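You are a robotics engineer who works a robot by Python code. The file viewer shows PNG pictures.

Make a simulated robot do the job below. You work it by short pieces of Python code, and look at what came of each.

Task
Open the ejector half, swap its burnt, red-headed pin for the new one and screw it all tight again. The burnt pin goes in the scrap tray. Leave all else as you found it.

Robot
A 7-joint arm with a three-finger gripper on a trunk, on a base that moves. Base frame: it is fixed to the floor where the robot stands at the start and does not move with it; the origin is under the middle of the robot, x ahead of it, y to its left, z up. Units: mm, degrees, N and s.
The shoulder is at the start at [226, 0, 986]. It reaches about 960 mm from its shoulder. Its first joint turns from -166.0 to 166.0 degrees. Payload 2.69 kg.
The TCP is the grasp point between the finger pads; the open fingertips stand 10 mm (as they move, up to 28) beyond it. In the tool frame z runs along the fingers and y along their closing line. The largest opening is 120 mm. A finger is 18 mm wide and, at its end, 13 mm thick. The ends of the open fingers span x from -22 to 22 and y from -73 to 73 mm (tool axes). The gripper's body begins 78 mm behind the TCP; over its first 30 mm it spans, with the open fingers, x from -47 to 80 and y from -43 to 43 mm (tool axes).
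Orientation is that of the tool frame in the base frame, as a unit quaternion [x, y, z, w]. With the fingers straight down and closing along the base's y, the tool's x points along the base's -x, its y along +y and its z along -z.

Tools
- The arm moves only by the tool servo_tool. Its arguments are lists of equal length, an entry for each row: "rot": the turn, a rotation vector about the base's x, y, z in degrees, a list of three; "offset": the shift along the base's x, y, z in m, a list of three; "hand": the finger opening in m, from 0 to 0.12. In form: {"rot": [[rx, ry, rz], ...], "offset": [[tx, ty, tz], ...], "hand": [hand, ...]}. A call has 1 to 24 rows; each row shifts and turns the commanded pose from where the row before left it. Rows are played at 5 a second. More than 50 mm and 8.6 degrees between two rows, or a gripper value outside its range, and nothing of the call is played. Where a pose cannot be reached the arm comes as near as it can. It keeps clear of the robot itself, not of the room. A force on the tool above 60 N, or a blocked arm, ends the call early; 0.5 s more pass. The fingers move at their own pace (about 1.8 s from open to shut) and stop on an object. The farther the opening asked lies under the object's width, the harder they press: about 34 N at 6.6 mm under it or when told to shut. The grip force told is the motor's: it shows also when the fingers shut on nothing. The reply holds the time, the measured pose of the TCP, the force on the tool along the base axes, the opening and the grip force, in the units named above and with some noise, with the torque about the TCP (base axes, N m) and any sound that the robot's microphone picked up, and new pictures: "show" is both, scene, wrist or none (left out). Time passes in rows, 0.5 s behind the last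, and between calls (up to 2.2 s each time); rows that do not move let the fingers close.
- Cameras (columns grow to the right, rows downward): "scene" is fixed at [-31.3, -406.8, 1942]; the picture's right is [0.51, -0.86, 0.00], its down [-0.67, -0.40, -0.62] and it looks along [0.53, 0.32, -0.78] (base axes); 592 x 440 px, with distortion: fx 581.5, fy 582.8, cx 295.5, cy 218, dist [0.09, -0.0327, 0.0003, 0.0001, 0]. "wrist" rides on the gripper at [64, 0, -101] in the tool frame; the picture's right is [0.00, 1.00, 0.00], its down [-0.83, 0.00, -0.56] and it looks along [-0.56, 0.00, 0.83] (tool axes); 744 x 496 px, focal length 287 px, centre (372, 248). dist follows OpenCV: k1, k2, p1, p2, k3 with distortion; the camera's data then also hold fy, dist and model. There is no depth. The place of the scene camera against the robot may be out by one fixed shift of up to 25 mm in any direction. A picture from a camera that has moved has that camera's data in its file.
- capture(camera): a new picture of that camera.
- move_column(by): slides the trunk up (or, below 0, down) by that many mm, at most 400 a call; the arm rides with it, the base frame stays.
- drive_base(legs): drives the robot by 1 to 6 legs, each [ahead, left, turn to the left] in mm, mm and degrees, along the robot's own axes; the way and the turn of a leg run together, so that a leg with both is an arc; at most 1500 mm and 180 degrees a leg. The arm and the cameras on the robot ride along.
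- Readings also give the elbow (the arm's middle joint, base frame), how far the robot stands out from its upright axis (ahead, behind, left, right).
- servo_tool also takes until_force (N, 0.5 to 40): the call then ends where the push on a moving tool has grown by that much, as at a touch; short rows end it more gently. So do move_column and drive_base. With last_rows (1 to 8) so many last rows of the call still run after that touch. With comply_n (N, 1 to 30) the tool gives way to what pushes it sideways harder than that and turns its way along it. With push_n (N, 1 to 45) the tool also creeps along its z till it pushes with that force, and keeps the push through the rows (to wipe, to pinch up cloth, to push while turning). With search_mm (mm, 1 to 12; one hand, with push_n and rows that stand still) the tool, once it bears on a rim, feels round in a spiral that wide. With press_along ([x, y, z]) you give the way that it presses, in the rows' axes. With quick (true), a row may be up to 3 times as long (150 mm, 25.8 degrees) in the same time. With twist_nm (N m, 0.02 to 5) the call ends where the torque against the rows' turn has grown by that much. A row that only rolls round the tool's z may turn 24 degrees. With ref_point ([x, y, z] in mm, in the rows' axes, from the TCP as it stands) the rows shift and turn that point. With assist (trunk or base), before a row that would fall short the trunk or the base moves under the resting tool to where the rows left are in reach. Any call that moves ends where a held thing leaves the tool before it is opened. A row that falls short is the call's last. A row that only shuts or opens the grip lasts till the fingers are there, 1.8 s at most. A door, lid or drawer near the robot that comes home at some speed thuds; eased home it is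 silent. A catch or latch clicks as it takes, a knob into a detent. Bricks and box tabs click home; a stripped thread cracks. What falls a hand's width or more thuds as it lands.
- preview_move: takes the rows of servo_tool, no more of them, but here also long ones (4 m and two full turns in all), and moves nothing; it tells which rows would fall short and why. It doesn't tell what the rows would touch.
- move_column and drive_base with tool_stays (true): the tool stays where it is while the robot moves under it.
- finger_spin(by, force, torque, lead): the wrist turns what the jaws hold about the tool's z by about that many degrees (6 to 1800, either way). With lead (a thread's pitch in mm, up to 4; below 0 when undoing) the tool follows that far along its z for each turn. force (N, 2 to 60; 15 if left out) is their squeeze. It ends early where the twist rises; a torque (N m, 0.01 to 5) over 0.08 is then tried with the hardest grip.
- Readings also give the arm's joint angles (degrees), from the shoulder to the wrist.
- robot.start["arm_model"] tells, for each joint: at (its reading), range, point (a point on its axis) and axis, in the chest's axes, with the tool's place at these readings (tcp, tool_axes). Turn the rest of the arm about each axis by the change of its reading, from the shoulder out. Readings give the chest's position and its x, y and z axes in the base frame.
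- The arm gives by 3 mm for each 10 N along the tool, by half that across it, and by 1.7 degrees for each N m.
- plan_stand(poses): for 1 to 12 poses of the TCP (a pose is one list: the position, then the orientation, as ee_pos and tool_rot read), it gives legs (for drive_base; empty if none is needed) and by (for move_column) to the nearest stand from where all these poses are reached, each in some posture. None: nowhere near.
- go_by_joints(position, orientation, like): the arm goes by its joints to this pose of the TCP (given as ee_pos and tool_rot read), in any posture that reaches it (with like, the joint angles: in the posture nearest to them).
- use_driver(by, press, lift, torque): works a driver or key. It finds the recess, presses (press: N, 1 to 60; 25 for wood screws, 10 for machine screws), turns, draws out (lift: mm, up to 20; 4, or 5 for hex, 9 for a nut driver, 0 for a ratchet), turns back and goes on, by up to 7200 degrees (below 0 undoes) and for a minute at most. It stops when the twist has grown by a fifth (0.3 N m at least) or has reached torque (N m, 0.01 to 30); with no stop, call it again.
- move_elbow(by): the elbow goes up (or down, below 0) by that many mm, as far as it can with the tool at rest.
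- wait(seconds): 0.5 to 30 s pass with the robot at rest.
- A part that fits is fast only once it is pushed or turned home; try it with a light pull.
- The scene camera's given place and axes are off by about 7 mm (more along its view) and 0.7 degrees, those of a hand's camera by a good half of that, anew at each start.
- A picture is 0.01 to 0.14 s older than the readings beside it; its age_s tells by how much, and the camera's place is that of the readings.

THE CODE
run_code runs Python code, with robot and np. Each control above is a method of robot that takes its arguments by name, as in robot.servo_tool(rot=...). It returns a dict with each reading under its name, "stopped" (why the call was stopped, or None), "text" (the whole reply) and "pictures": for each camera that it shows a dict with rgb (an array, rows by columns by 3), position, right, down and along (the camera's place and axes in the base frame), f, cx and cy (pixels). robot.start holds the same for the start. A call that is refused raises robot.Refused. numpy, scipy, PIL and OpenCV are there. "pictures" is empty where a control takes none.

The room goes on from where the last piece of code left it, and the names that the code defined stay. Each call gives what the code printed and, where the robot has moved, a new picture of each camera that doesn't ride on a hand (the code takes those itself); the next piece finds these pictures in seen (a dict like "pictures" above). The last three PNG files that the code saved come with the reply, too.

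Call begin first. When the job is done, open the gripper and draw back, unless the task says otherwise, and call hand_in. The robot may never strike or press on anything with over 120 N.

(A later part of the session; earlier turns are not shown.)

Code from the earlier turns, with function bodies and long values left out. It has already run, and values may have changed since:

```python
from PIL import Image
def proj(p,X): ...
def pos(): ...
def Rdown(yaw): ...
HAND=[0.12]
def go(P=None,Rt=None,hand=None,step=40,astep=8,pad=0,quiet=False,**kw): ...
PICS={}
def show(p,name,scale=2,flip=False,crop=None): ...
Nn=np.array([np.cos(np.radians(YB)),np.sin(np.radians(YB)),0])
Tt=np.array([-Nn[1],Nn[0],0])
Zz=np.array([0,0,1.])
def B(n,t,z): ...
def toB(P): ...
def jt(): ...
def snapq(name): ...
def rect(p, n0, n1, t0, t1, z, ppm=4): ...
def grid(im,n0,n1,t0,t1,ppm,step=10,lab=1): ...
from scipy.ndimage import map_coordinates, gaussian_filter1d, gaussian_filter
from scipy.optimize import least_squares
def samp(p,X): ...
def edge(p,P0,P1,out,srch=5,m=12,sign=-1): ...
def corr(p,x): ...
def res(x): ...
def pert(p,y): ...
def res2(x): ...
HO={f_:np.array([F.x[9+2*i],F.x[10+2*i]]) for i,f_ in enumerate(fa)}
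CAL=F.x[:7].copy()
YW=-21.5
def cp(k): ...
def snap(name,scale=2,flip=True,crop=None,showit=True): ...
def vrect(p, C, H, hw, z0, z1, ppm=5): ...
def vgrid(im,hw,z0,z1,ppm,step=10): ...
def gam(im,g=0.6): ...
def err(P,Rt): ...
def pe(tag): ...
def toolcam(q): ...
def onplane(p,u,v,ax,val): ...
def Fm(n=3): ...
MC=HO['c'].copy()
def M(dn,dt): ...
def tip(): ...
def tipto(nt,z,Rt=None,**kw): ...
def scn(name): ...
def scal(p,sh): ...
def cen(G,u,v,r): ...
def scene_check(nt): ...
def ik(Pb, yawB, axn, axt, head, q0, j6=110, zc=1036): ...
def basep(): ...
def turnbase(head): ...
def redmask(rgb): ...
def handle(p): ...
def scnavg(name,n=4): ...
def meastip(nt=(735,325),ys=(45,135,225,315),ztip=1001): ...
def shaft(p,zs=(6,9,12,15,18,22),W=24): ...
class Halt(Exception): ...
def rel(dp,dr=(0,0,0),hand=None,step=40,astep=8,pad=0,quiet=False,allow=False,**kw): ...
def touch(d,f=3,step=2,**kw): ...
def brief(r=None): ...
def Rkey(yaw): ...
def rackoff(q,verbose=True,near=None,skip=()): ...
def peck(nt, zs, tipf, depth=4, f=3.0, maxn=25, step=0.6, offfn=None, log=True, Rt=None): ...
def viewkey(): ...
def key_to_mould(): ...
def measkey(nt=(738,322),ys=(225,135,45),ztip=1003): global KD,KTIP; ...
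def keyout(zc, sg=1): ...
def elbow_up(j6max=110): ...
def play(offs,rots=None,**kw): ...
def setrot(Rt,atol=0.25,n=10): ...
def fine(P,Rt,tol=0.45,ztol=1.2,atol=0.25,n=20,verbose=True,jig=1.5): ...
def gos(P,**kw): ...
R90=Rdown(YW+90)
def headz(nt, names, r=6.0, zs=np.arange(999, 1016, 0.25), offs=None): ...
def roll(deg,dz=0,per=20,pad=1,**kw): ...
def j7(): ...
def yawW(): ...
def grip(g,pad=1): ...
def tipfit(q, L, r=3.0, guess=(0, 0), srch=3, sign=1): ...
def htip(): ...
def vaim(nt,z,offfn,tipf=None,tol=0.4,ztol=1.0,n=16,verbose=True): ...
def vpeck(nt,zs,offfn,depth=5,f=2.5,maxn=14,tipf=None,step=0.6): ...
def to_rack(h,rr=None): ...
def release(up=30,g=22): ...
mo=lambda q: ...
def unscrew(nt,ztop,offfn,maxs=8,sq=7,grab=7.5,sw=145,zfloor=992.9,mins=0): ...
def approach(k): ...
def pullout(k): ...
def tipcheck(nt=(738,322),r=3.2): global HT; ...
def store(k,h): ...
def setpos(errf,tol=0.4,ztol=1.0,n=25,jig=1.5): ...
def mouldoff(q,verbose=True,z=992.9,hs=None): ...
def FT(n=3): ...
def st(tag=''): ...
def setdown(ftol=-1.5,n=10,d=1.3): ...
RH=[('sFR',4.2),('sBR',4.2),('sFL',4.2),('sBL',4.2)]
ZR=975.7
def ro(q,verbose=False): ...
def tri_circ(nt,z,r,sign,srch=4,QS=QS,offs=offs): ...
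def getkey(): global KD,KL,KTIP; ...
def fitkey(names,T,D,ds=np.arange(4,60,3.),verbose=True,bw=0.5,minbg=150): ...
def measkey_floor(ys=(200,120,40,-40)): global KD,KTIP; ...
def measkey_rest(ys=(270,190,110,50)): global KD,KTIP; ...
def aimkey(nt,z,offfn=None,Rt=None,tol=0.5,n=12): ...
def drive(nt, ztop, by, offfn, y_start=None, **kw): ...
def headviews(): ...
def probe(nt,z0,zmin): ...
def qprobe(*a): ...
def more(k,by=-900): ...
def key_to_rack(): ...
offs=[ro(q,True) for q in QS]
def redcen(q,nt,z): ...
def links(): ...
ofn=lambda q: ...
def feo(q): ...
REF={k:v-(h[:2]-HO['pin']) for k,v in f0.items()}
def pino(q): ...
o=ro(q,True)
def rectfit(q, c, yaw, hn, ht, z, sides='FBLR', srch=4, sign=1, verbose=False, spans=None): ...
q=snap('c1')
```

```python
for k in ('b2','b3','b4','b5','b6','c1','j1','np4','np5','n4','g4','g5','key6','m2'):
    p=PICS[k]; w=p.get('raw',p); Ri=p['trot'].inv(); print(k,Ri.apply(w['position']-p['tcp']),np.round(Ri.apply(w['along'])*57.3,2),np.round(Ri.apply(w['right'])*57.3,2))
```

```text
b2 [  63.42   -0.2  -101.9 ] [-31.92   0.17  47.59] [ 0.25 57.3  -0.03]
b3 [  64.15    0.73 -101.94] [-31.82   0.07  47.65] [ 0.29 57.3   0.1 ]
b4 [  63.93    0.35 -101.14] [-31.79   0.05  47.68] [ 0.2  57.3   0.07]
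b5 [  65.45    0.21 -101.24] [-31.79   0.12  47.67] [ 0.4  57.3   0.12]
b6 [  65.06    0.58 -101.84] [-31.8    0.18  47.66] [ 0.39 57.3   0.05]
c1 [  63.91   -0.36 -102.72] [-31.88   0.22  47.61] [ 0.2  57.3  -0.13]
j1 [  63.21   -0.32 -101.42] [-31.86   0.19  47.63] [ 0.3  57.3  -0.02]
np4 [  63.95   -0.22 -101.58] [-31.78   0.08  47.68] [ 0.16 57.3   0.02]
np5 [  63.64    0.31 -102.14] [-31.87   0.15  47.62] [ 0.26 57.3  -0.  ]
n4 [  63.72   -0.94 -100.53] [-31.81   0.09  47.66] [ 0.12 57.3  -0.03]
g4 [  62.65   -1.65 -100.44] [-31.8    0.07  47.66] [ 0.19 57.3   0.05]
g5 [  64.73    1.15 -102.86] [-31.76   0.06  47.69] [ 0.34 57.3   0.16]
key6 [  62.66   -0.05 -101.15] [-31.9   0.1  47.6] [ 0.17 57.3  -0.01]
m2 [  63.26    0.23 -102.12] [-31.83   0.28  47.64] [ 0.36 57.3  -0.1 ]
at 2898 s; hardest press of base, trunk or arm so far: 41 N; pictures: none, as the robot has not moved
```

```python
import inspect
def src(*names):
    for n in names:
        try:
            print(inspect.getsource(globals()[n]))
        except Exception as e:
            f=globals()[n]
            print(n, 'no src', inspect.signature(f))
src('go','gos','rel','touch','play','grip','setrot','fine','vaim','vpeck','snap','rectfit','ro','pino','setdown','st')
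print(toB(pos()), HAND)
q=snap('a')
```

```text
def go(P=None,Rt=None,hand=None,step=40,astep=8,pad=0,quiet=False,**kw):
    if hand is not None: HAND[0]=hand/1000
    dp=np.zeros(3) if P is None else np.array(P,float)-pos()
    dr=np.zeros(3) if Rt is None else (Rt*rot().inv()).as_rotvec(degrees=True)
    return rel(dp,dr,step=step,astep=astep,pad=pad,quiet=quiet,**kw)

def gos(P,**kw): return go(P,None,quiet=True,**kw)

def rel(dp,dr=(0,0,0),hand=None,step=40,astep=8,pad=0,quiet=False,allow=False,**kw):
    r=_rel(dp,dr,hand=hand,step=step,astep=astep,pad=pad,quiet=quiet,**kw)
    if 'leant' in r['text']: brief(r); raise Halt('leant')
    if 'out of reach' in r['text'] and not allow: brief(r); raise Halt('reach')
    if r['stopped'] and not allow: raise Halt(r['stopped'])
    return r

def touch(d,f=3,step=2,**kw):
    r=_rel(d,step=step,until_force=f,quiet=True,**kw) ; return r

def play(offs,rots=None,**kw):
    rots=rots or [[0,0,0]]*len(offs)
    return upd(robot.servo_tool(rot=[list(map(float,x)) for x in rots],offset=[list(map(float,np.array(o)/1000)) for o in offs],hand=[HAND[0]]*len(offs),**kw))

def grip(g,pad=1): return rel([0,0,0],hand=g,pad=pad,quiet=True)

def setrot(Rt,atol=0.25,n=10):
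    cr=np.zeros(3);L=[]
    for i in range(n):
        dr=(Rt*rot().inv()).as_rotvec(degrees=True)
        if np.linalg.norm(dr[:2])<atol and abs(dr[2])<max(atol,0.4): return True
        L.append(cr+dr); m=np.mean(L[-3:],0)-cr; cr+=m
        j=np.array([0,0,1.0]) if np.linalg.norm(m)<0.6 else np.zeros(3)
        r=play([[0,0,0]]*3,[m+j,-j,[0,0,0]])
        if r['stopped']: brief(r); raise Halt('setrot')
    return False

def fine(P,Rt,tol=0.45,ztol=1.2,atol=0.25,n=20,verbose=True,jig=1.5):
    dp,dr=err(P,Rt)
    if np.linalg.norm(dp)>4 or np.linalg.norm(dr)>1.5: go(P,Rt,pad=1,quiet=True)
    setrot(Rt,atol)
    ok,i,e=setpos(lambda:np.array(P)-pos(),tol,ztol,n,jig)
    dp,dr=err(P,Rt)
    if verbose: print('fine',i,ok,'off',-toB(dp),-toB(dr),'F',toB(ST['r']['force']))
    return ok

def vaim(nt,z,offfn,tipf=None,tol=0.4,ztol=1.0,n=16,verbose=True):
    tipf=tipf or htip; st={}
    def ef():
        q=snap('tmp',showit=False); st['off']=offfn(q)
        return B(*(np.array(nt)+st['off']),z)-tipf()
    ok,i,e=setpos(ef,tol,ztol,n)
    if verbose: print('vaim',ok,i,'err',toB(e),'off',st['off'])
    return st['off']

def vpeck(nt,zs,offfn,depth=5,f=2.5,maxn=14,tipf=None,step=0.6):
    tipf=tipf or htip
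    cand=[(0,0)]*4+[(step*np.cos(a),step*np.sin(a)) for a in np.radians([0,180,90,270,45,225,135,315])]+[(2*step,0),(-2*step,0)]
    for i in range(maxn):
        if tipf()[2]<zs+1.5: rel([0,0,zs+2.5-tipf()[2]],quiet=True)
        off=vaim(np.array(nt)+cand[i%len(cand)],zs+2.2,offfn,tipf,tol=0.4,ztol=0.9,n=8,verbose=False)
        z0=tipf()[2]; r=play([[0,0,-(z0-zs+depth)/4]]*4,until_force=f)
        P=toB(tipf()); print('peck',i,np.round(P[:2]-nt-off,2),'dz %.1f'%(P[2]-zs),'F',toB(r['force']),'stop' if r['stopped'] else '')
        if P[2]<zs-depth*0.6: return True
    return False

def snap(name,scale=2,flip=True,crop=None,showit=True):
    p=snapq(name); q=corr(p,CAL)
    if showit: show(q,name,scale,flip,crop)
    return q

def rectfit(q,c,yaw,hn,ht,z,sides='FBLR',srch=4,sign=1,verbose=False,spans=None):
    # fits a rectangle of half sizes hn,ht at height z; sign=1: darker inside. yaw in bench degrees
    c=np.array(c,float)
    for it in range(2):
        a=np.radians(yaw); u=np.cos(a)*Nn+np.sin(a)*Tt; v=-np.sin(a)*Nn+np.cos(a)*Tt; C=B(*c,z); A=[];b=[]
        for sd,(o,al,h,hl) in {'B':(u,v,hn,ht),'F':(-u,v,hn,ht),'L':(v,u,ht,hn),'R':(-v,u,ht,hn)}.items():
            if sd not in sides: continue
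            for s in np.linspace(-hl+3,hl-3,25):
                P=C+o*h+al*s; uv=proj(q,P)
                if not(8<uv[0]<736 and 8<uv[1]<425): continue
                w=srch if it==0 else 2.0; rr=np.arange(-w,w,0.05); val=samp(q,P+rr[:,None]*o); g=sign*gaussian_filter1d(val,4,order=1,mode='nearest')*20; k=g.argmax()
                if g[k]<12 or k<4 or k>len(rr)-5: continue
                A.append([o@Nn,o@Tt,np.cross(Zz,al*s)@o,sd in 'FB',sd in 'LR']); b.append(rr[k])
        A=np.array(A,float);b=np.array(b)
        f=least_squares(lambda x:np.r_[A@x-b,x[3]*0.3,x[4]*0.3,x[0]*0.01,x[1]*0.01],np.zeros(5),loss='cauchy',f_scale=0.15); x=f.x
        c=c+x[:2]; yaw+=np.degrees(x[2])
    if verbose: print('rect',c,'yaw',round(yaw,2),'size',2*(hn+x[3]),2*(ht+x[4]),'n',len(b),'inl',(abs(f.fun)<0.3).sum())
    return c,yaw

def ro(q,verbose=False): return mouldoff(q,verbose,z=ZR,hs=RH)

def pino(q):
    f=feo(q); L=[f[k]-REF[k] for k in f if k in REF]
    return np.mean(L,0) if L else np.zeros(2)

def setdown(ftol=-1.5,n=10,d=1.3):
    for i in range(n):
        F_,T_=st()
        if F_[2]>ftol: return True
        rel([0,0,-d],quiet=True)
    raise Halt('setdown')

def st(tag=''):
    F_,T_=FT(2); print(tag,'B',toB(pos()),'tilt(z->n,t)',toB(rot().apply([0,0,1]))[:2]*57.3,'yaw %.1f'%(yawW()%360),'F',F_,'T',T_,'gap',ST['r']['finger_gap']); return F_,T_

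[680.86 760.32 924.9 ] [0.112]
at 2898 s; hardest press of base, trunk or arm so far: 41 N; pictures: a.png
```

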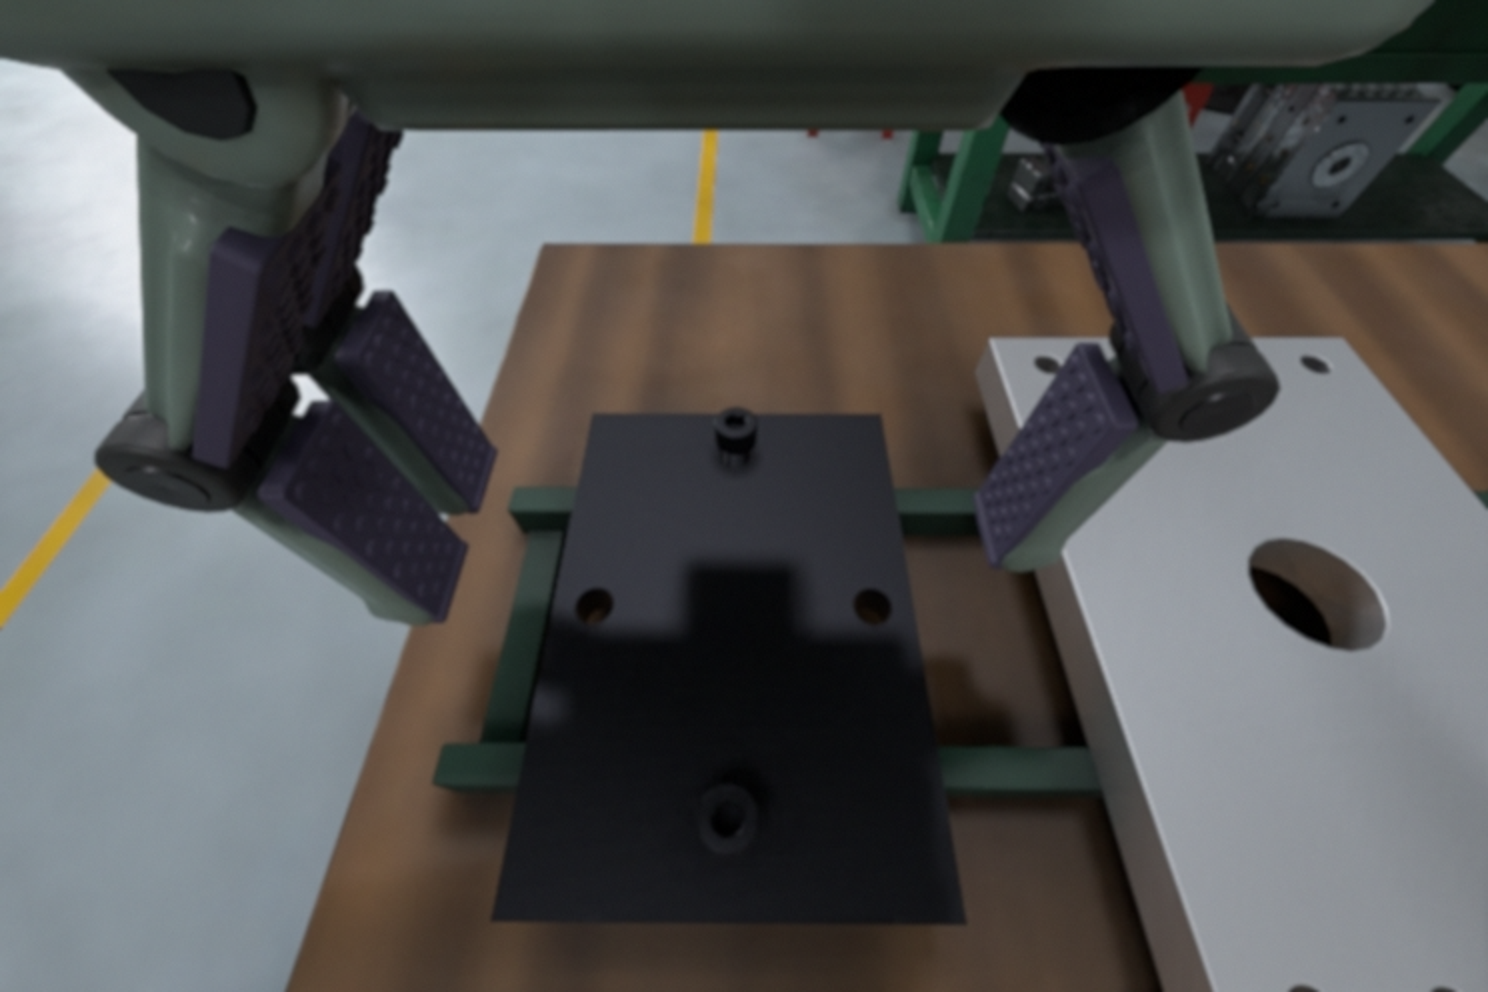

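```python
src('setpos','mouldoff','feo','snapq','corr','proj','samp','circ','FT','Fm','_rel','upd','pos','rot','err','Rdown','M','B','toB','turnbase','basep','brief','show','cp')
print(CAL, REF, RH)
print(rectfit(q,(681.66,757.3),0.62,48,68,880,verbose=True))
```

```text
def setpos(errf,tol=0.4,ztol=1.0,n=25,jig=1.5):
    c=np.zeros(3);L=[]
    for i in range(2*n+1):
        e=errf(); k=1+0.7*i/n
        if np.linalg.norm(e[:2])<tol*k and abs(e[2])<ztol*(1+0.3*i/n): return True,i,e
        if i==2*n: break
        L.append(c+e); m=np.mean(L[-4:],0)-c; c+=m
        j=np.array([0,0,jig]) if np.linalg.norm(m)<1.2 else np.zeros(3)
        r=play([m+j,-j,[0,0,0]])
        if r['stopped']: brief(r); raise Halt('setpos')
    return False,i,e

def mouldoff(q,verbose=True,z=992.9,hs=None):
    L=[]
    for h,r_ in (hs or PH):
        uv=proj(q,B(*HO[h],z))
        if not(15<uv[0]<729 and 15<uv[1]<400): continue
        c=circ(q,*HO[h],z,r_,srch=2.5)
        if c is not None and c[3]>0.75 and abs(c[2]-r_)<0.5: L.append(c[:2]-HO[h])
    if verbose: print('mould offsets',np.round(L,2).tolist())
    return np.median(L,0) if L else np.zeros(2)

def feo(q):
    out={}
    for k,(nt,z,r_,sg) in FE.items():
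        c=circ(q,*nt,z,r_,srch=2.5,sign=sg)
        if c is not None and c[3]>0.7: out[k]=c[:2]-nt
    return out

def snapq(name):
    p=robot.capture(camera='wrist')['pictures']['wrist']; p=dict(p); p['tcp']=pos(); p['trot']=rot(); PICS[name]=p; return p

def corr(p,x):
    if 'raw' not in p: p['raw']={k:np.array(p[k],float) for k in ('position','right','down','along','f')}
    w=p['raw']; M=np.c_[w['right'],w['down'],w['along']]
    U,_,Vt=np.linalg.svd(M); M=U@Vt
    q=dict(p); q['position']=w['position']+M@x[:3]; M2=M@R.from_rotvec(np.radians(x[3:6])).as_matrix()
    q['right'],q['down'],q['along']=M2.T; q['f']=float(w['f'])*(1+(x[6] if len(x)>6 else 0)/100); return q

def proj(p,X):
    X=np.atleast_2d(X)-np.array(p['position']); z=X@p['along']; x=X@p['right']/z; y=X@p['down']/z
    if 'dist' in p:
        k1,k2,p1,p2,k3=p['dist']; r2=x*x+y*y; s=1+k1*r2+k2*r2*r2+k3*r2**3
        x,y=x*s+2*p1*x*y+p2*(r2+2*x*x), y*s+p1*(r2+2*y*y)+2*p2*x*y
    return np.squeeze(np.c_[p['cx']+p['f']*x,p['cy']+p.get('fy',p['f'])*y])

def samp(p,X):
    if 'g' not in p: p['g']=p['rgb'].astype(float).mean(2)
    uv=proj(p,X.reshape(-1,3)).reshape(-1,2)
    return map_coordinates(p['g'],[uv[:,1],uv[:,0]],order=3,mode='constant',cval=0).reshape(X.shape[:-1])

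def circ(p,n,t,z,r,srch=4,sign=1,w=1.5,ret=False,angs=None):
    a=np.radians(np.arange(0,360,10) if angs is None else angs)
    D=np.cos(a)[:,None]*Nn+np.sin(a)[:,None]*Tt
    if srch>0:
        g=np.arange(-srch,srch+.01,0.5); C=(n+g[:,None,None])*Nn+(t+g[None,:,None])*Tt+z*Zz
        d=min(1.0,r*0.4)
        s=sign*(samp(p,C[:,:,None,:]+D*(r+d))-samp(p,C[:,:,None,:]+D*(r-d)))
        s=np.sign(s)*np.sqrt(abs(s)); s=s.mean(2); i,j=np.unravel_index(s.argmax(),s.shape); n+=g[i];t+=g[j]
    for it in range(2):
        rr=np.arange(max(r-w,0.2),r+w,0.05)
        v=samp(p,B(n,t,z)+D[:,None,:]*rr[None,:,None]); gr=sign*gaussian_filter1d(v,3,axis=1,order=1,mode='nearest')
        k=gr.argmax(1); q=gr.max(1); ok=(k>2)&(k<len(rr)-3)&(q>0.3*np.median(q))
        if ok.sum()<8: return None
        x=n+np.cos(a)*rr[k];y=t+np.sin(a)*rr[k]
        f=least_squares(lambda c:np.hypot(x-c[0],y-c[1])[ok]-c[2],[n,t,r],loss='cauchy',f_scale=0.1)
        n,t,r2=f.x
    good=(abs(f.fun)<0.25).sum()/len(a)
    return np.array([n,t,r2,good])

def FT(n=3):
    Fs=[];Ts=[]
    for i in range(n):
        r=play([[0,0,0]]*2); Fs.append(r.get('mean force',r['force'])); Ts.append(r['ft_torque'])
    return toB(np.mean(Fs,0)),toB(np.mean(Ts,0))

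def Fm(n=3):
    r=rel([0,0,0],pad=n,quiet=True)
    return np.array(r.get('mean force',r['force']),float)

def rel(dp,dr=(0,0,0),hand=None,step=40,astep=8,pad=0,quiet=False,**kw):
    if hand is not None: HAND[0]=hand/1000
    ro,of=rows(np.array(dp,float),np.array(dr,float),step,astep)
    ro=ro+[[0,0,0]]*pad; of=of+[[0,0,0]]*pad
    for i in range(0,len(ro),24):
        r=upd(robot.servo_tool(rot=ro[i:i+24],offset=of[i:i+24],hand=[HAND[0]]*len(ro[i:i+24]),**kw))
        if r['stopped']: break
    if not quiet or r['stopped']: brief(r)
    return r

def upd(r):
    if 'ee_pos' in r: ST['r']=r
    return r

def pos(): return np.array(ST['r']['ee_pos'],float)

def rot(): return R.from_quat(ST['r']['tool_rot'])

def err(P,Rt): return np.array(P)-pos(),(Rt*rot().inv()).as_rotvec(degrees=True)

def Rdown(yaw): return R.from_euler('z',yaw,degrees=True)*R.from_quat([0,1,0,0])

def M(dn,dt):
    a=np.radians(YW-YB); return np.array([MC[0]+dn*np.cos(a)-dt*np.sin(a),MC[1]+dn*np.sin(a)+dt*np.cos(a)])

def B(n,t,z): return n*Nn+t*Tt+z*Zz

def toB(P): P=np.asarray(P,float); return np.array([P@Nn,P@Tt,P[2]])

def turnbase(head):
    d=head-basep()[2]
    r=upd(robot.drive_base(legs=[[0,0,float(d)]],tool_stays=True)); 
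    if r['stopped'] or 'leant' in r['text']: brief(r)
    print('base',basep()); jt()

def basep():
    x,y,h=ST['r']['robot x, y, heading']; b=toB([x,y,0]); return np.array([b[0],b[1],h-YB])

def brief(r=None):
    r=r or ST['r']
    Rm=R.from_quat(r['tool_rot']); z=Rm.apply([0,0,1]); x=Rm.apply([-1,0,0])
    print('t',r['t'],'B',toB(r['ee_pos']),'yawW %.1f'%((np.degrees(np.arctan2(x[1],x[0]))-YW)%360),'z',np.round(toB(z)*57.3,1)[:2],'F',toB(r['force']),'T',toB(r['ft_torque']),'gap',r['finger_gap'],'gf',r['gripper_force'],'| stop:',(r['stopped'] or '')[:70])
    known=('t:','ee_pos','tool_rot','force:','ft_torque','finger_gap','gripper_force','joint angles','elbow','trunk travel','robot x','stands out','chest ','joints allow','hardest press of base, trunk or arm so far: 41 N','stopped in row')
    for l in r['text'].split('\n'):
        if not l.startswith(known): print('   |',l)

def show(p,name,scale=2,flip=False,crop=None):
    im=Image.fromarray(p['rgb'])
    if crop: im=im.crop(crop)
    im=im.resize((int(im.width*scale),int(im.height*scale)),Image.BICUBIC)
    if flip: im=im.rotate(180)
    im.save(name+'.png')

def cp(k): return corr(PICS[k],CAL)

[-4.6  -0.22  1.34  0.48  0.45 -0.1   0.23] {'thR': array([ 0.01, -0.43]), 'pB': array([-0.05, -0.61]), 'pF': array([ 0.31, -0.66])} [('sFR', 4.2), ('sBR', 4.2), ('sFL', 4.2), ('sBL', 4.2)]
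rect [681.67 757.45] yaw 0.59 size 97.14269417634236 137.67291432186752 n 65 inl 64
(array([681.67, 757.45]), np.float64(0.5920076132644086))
at 2898 s; hardest press of base, trunk or arm so far: 41 N; pictures: none, as the robot has not moved
```

```python
setrot(Rdown(YW+90),0.25)
gos(B(682.2,758.0,910),pad=1); setrot(Rdown(YW+90),0.25)
setpos(lambda:B(682.2,758.0,908)-pos(),0.5,1.2,8)
r=touch([0,0,888.3-pos()[2]],5,step=4); brief(r)
setpos(lambda:B(682.2,758.0,888.3)-pos(),0.6,0.7,6,jig=1.2)
st('before'); q=snap('a')
print(rectfit(q,(681.66,757.3),0.62,48,68,880,verbose=True))
```

```text
t 2903.6 B [683.26 758.38 888.7 ] yawW 90.2 z [-0.1 -0.1] F [-1.28 -0.3  -0.7 ] T [0.01 0.   0.01] gap 112.1 gf 0.0 | stop: 
before B [682.37 757.91 888.5 ] tilt(z->n,t) [-0.06 -0.1 ] yaw 90.2 F [0.19 0.07 0.15] T [-0.02  0.04 -0.01] gap 112.1
rect [681.45 757.36] yaw 0.64 size 97.01469913051665 137.3956346677662 n 84 inl 83
(array([681.45, 757.36]), np.float64(0.6437066649491929))
at 2906 s; hardest press of base, trunk or arm so far: 41 N; pictures: scene, a.png
```

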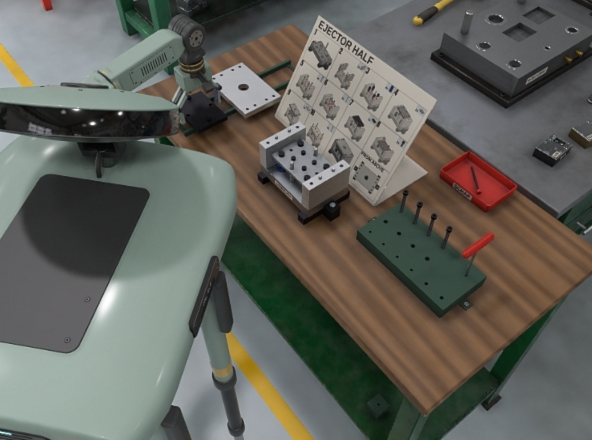

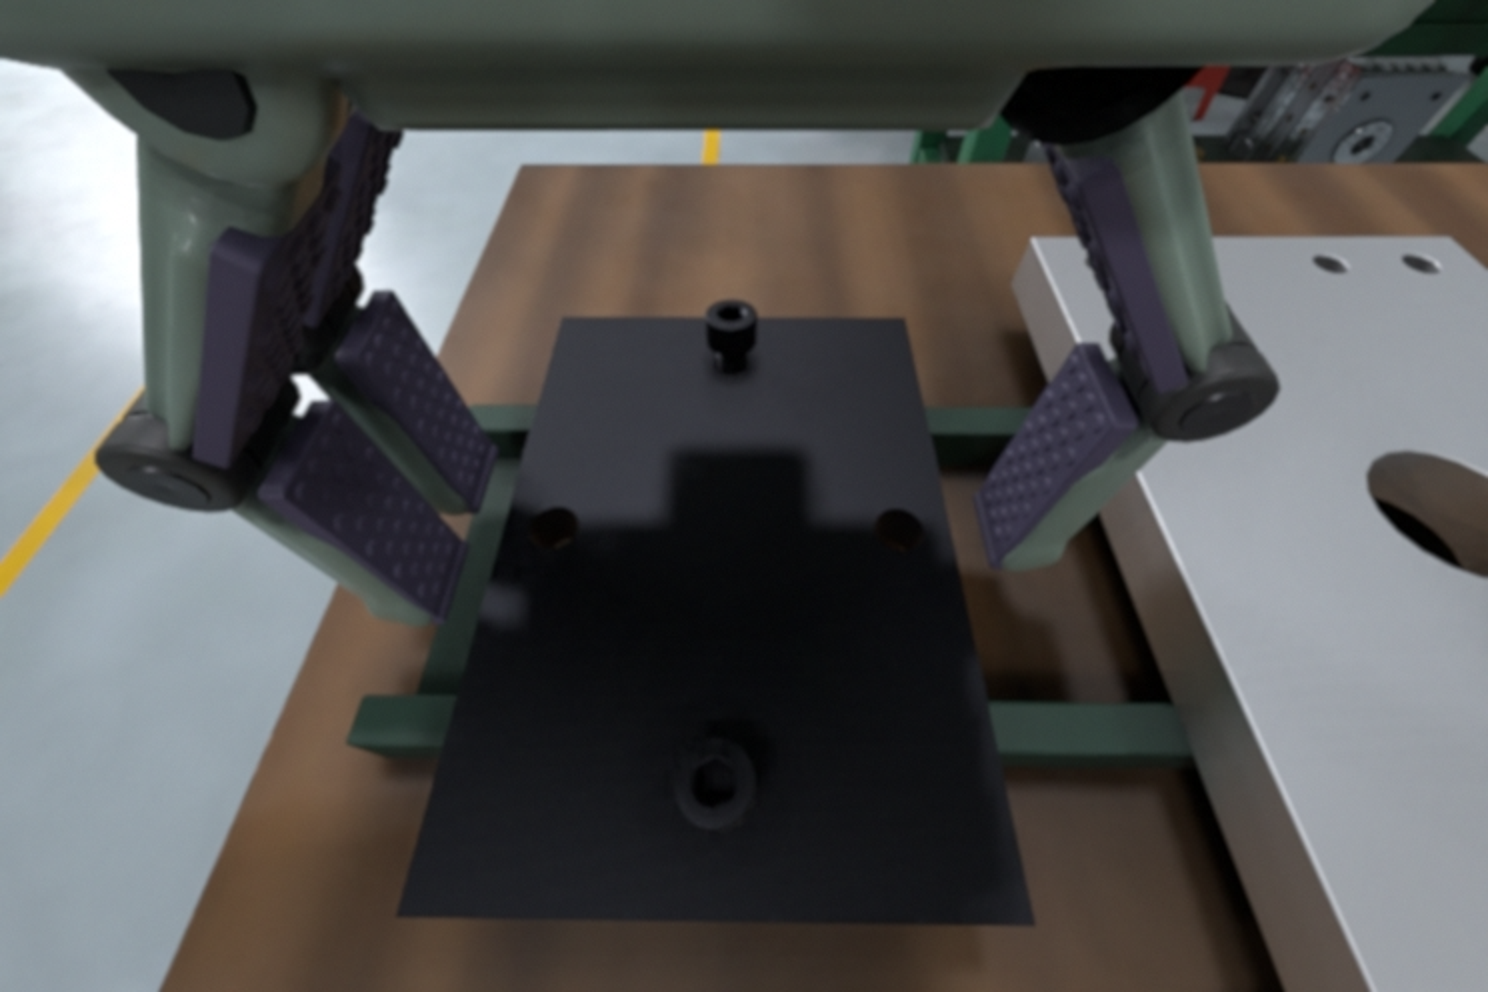

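```python
grip(104); grip(100); grip(93,2); grip(0,3); st('grip')
r=rel([0,0,25],step=4,until_force=25,pad=2,quiet=True); st('lifted')
q=snap('a')
z=pos()[2]-8.3
c,y=rectfit(q,toB(pos())[:2]+(-0.6,-0.6),0.62,48,68,z,verbose=True); print(c-toB(pos())[:2])
```

```text
grip B [682.43 758.04 888.1 ] tilt(z->n,t) [0. 0.] yaw 90.3 F [0.03 0.24 0.21] T [-0.05  0.3  -0.03] gap 96.0
lifted B [683.34 757.11 914.  ] tilt(z->n,t) [-0.22 -0.13] yaw 90.3 F [  0.25   0.04 -12.84] T [-0.01 -0.01  0.01] gap 96.0
rect [681.1 755.3] yaw 0.63 size 97.64439513143864 138.29250411680866 n 92 inl 91
[-2.24 -1.81]
at 2914 s; hardest press of base, trunk or arm so far: 41 N; pictures: scene, a.png
```

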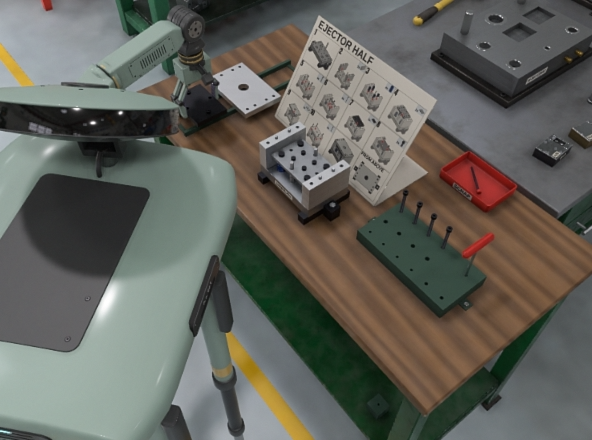

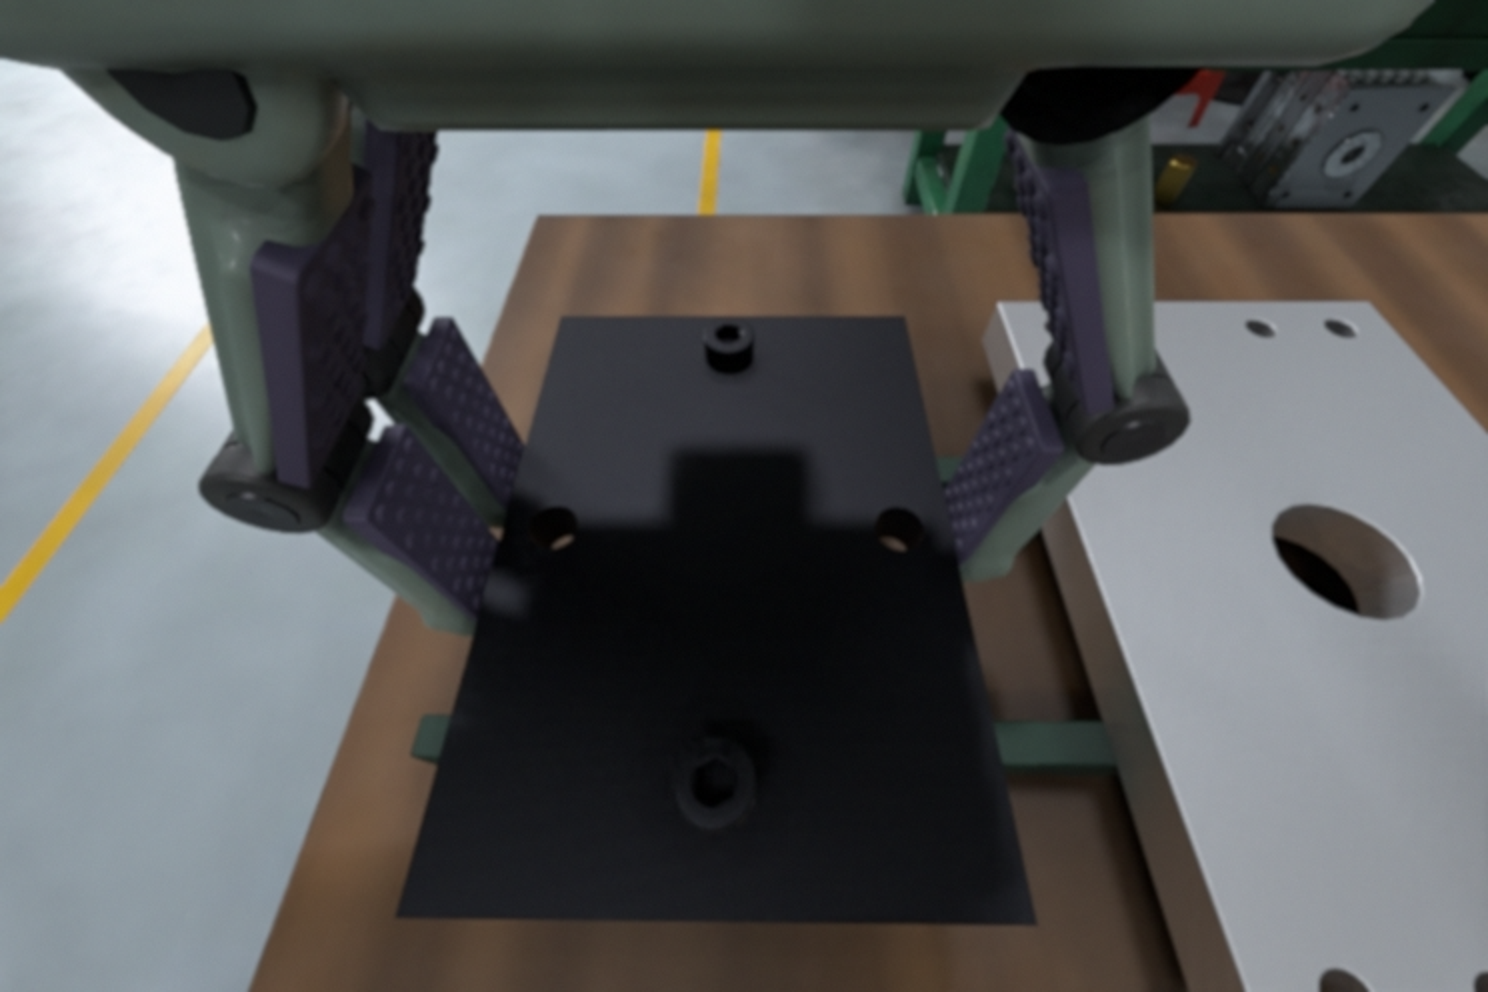

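```python
print(list(PICS.keys()))
gos(B(683,757,1048),step=15); gos(B(720,560,1048),step=20); gos(B(750,371.2,1048),step=15,pad=2)
setrot(R90,0.25); st('over'); jt()
q=snap('a')
```

```text
['a1', 'a2', 'a3', 'a4', 'c4', 'c3', 'c7', 'c9', 'f1', 'm1', 'm2', 'k0', 'k1', 'k2', 'k3', 'k4', 'k5', 'k6', 'k7', 'k8', 'k9', 'z', 'r0', 'r1', 'r2', 'r3', 'r4', 'r5', 'r6', 'r7', 'r8', 'key1', 'key2', 'key3', 'g20', 'g12', 'g0', 't1', 'key4', 'key5', 'key6', 's1', 's2', 'tmp', 's3', 's4', 's5', 's6', 'k7a', 'k8a', 'p1', 'p2', 'p3', 'p4', 'p5', 'p6', 'p7', 'p8', 'p9', 'p10', 'p11', 'p12', 'tipc', 'top1', 'fr1', 'ra', 'rb', 'g1', 'g2', 'g3', 'g4', 'g5', 'g6', 'o1', 'o2', 'o3', 's7', 's8', 'hv', 'b1', 'b2', 'b3', 'b4', 'b5', 'b6', 'i1', 'i2', 'i3', 'n1', 'n2', 'n3', 'n4', 'tr1', 'tr2', 'tr3', 'tr4', 'np1', 'np2', 'np3', 'np4', 'np5', 'j1', 'c1', 'a']
over B [ 747.85  371.07 1048.8 ] tilt(z->n,t) [ 0.03 -0.16] yaw 90.1 F [  0.29  -0.03 -12.89] T [ 0.02 -0.01  0.01] gap 96.0
  q [-27.1, 114.4, 68.9, 105.3, 60.1, 101.8, 45.0] elbowB [ 478.72  594.85 1193.8 ] tcpB [ 747.85  371.07 1048.8 ]
at 2926 s; hardest press of base, trunk or arm so far: 41 N; pictures: scene, a.png
```

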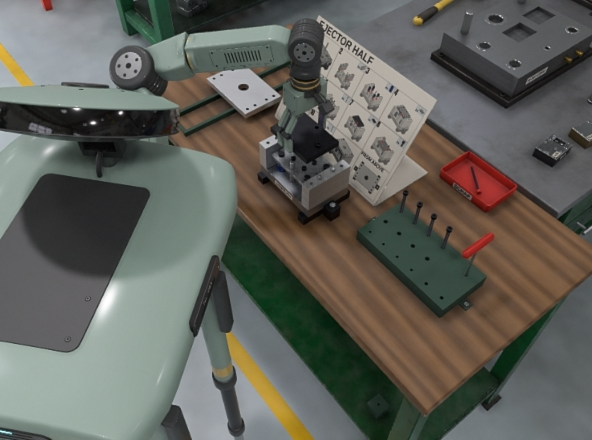

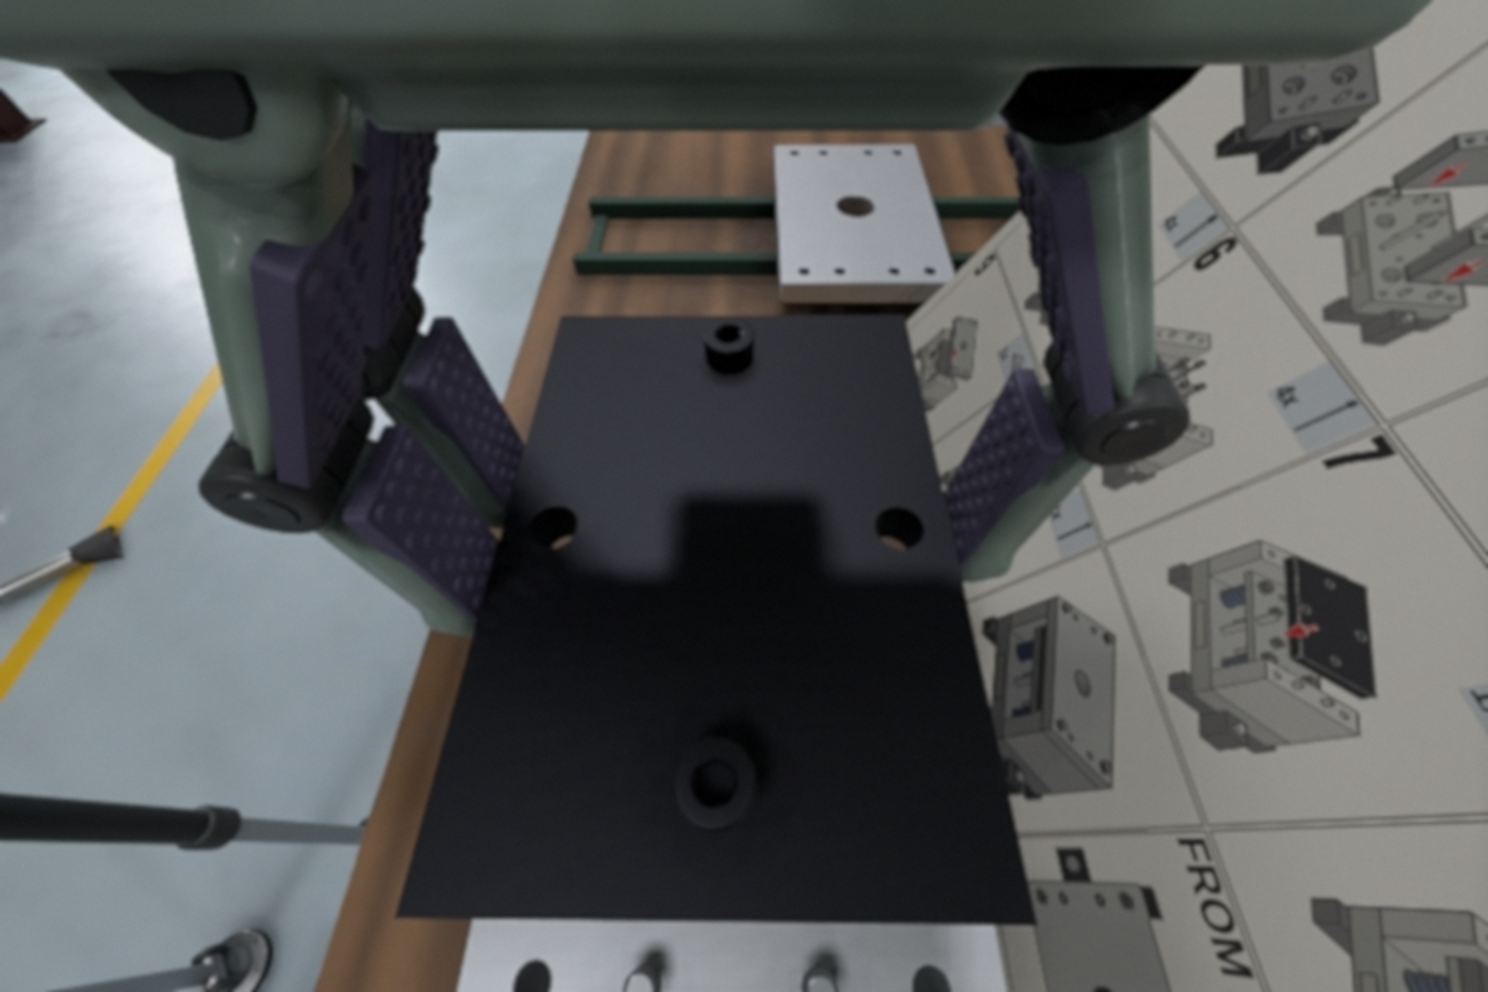

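```python
CT=np.array([63.9,0,-101.6])
def ctcp(q): return np.array(q['raw']['position'])-q['trot'].apply(CT)
for k in ['hv','b1','b2','b3','b4','b5','b6','a']:
    q=cp(k); T=toB(ctcp(q)); print(k,'tcp',toB(q['tcp']),'camtcp',T)
    if abs(T[1]-370)<20:
        try:
            z=963.9 if k in('hv','b1','b2') else T[2]-7.5
            c,y=rectfit(q,MC if k!='a' else T[:2]-1,0.5,48,68,z,verbose=True); o=ro(q,True); print('   plate-rail',c-o-np.array(MC),'c-tcp',c-T[:2])
        except Exception as e: print(e)
```

```text
hv tcp [ 735.78  370.51 1118.9 ] camtcp [ 736.62  370.79 1119.88]
rect [750.44 373.75] yaw 0.59 size 96.01005314351502 136.00380810671868 n 50 inl 51
mould offsets [[1.54, -0.95], [1.66, -0.8], [1.13, -0.69], [1.11, -0.59]]
   plate-rail [-0.33  4.15] c-tcp [13.82  2.96]
b1 tcp [752.38 285.11 993.7 ] camtcp [753.14 285.97 993.1 ]
b2 tcp [749.47 371.08 971.3 ] camtcp [749.66 371.56 971.6 ]
rect [748.9  371.13] yaw 0.56 size 96.5314259385379 136.39380507580594 n 68 inl 72
mould offsets [[-0.39, 1.2], [-0.11, 0.98]]
   plate-rail [-0.28 -0.3 ] c-tcp [-0.76 -0.43]
b3 tcp [750.36 371.54 979.7 ] camtcp [749.63 371.28 980.04]
rect [749.49 366.02] yaw 0.47 size 96.2178357121983 134.46535539802784 n 68 inl 68
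mould offsets [[0.21, 0.1], [0.39, 0.07]]
   plate-rail [-0.25 -4.41] c-tcp [-0.14 -5.27]
b4 tcp [ 750.11  371.88 1046.5 ] camtcp [ 749.76  371.84 1046.04]
rect [749.53 370.97] yaw 0.55 size 96.05757503844085 136.16874347056972 n 86 inl 85
mould offsets []
   plate-rail [0.1  0.63] c-tcp [-0.23 -0.87]
b5 tcp [682.18 759.99 908.1 ] camtcp [681.97 758.43 907.74]
b6 tcp [682.69 739.49 989.4 ] camtcp [682.12 738.32 989.64]
a tcp [ 747.85  371.07 1048.8 ] camtcp [ 748.23  371.76 1047.72]
rect [747.47 370.61] yaw 0.59 size 96.8167094682077 136.97405438380605 n 82 inl 82
mould offsets []
   plate-rail [-1.97  0.27] c-tcp [-0.76 -1.14]
at 2926 s; hardest press of base, trunk or arm so far: 41 N; pictures: none, as the robot has not moved
```

```python
def bplate(q,verbose=False):
    T=toB(ctcp(q)); c,y=rectfit(q,T[:2]+(-0.7,-1.5),0.55,48,68,T[2]-6.6,verbose=verbose); return c,y,T
def berr(verbose=False):
    q=snap('tmp',showit=False); c,y,T=bplate(q,verbose); o=ro(q,verbose)
    return np.array(MC)+o+(-0.25,-0.5)-c, y, T
gos(B(750.2,371.6,1015),step=10,pad=1); setrot(R90,0.2)
setpos(lambda:B(750.0,371.6,1013)-pos(),0.7,1.5,6)
r=touch([0,0,996-pos()[2]],4,step=3); brief(r)
rel([0,0,0],pad=2,quiet=True)
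print(berr(True)); q=snap('a'); st()
```

```text
t 2931.2 B [750.75 369.76 996.7 ] yawW 90.1 z [ 0.  -0.2] F [  0.19   0.07 -13.6 ] T [-0.01 -0.02  0.  ] gap 96.0 gf 33.2 | stop: 
rect [749.46 368.61] yaw 0.52 size 96.39372284647963 135.89515026158236 n 87 inl 79
mould offsets []
(array([-0.28,  1.23]), np.float64(0.5153554478616085), array([749.75, 370.65, 995.02]))
 B [749.47 370.54 996.5 ] tilt(z->n,t) [ 0.03 -0.16] yaw 90.1 F [  0.05   0.04 -13.03] T [ 0.04 -0.01 -0.01] gap 96.0
at 2933 s; hardest press of base, trunk or arm so far: 41 N; pictures: scene, a.png
```

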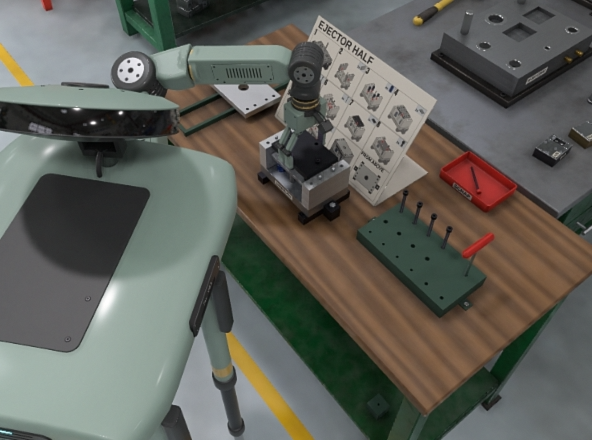

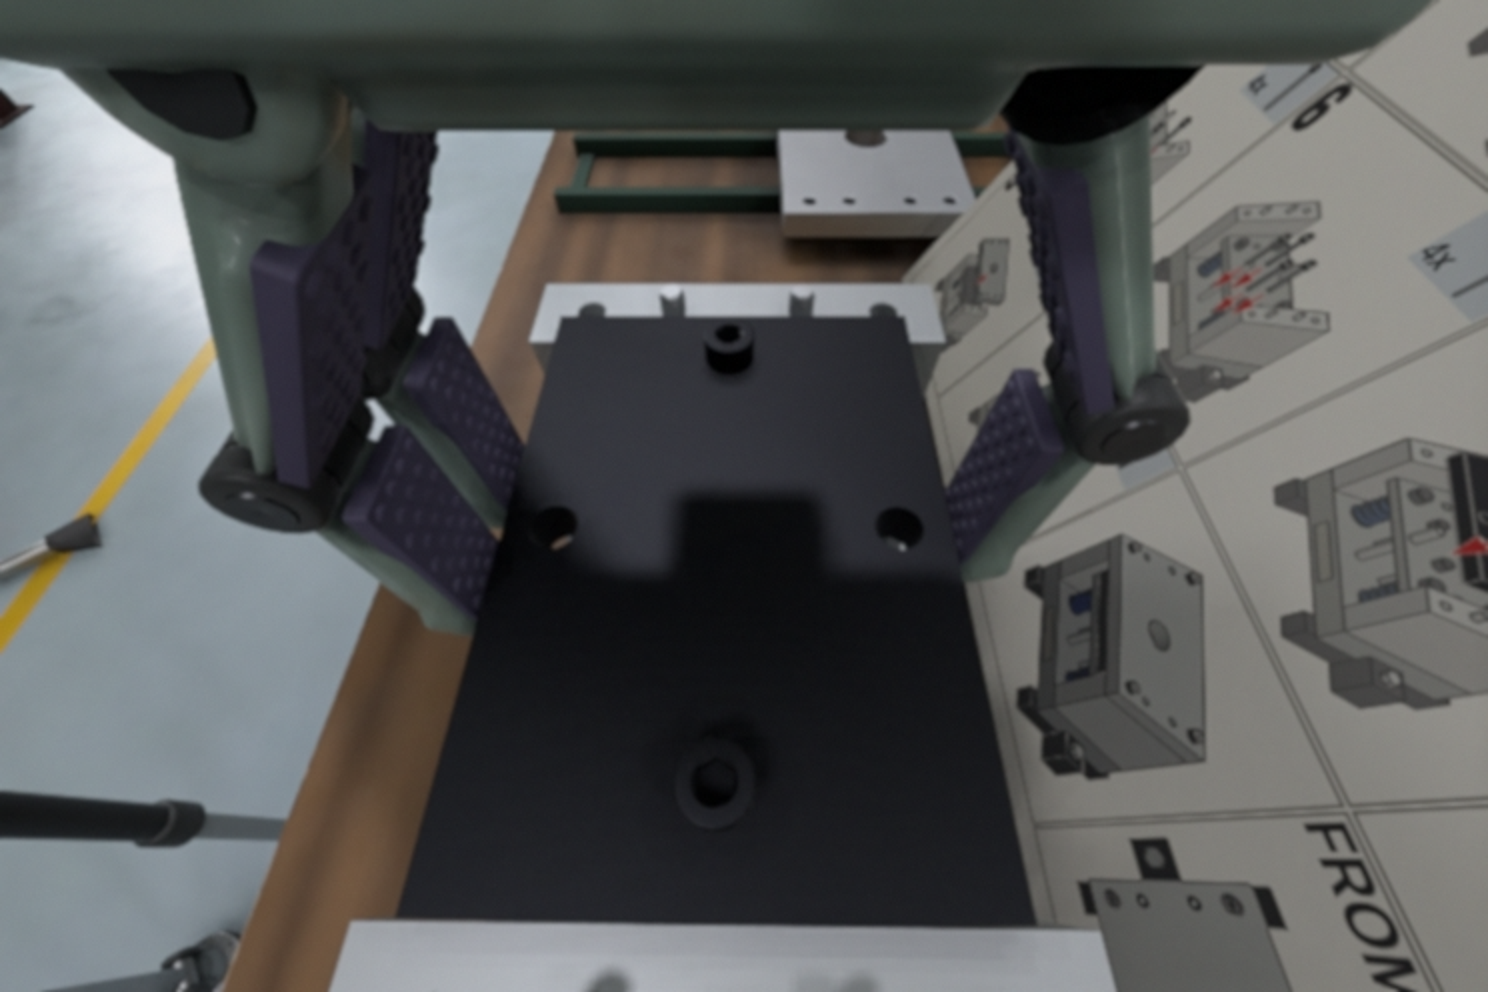

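```python
def edge(q,p0,p1,o,z,sign,w=3):
    # mean offset (along o, mould frame) of an edge from p0 to p1 (mould frame); sign=1: brighter along +o
    L=[]; a=np.array(M(*o))-np.array(MC); O=B(*a,0)
    for s in np.linspace(0,1,13):
        P=B(*M(*(np.array(p0)*(1-s)+np.array(p1)*s)),z); uv=proj(q,P)
        if not(8<uv[0]<736 and 8<uv[1]<425): continue
        rr=np.arange(-w,w,0.05); g=sign*gaussian_filter1d(samp(q,P+rr[:,None]*O),4,order=1,mode='nearest')*20; k=g.argmax()
        if g[k]>10 and 3<k<len(rr)-4: L.append(rr[k])
    return np.median(L) if len(L)>4 else np.nan
def rails(q):
    return np.array([-edge(q,(-63,74),(-63,95),(-1,0),ZR,-1),edge(q,(63,74),(63,95),(1,0),ZR,-1),edge(q,(-50,98.5),(40,98.5),(0,1),ZR,-1),
                     -edge(q,(-63,-74),(-63,-82),(-1,0),ZR,-1),-edge(q,(-60,-71),(-52,-71),(0,-1),ZR,1),-edge(q,(52,-71),(60,-71),(0,-1),ZR,1),-edge(q,(-40,-71),(40,-71),(0,-1),ZR,1,2)])
for k in ('b2','b3','a','tmp'):
    q=cp(k); c,y,T=bplate(q,True) if k in('a','tmp') else (*rectfit(q,MC,0.5,48,68,toB(ctcp(q))[2]-7.3,verbose=True),0)
    print(k,np.round(rails(q),2),'plate',np.round(c-MC,2))
show(cp('b2'),'b',2,True)
```

```text
rect [748.93 371.  ] yaw 0.56 size 96.17776879422061 136.08100418885655 n 68 inl 72
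b2 [-0.7   0.3   1.35   nan  0.45  0.5   0.55] plate [-0.5   0.65]
rect [749.51 366.03] yaw 0.47 size 96.03565134047099 134.46558978900077 n 67 inl 66
b3 [-0.1   0.6   0.15   nan -0.35 -0.35 -0.3 ] plate [ 0.07 -4.31]
rect [749.46 368.61] yaw 0.51 size 96.3791168242725 135.90152153719228 n 87 inl 79
a [ 0.8   0.7  -0.65  1.1   0.4   0.45  0.5 ] plate [ 0.02 -1.73]
rect [749.46 368.61] yaw 0.52 size 96.39372284647963 135.89515026158236 n 87 inl 79
tmp [ 0.8   0.75 -0.65  1.13  0.4   0.45  0.5 ] plate [ 0.03 -1.73]
at 2933 s; hardest press of base, trunk or arm so far: 41 N; pictures: b.png
```

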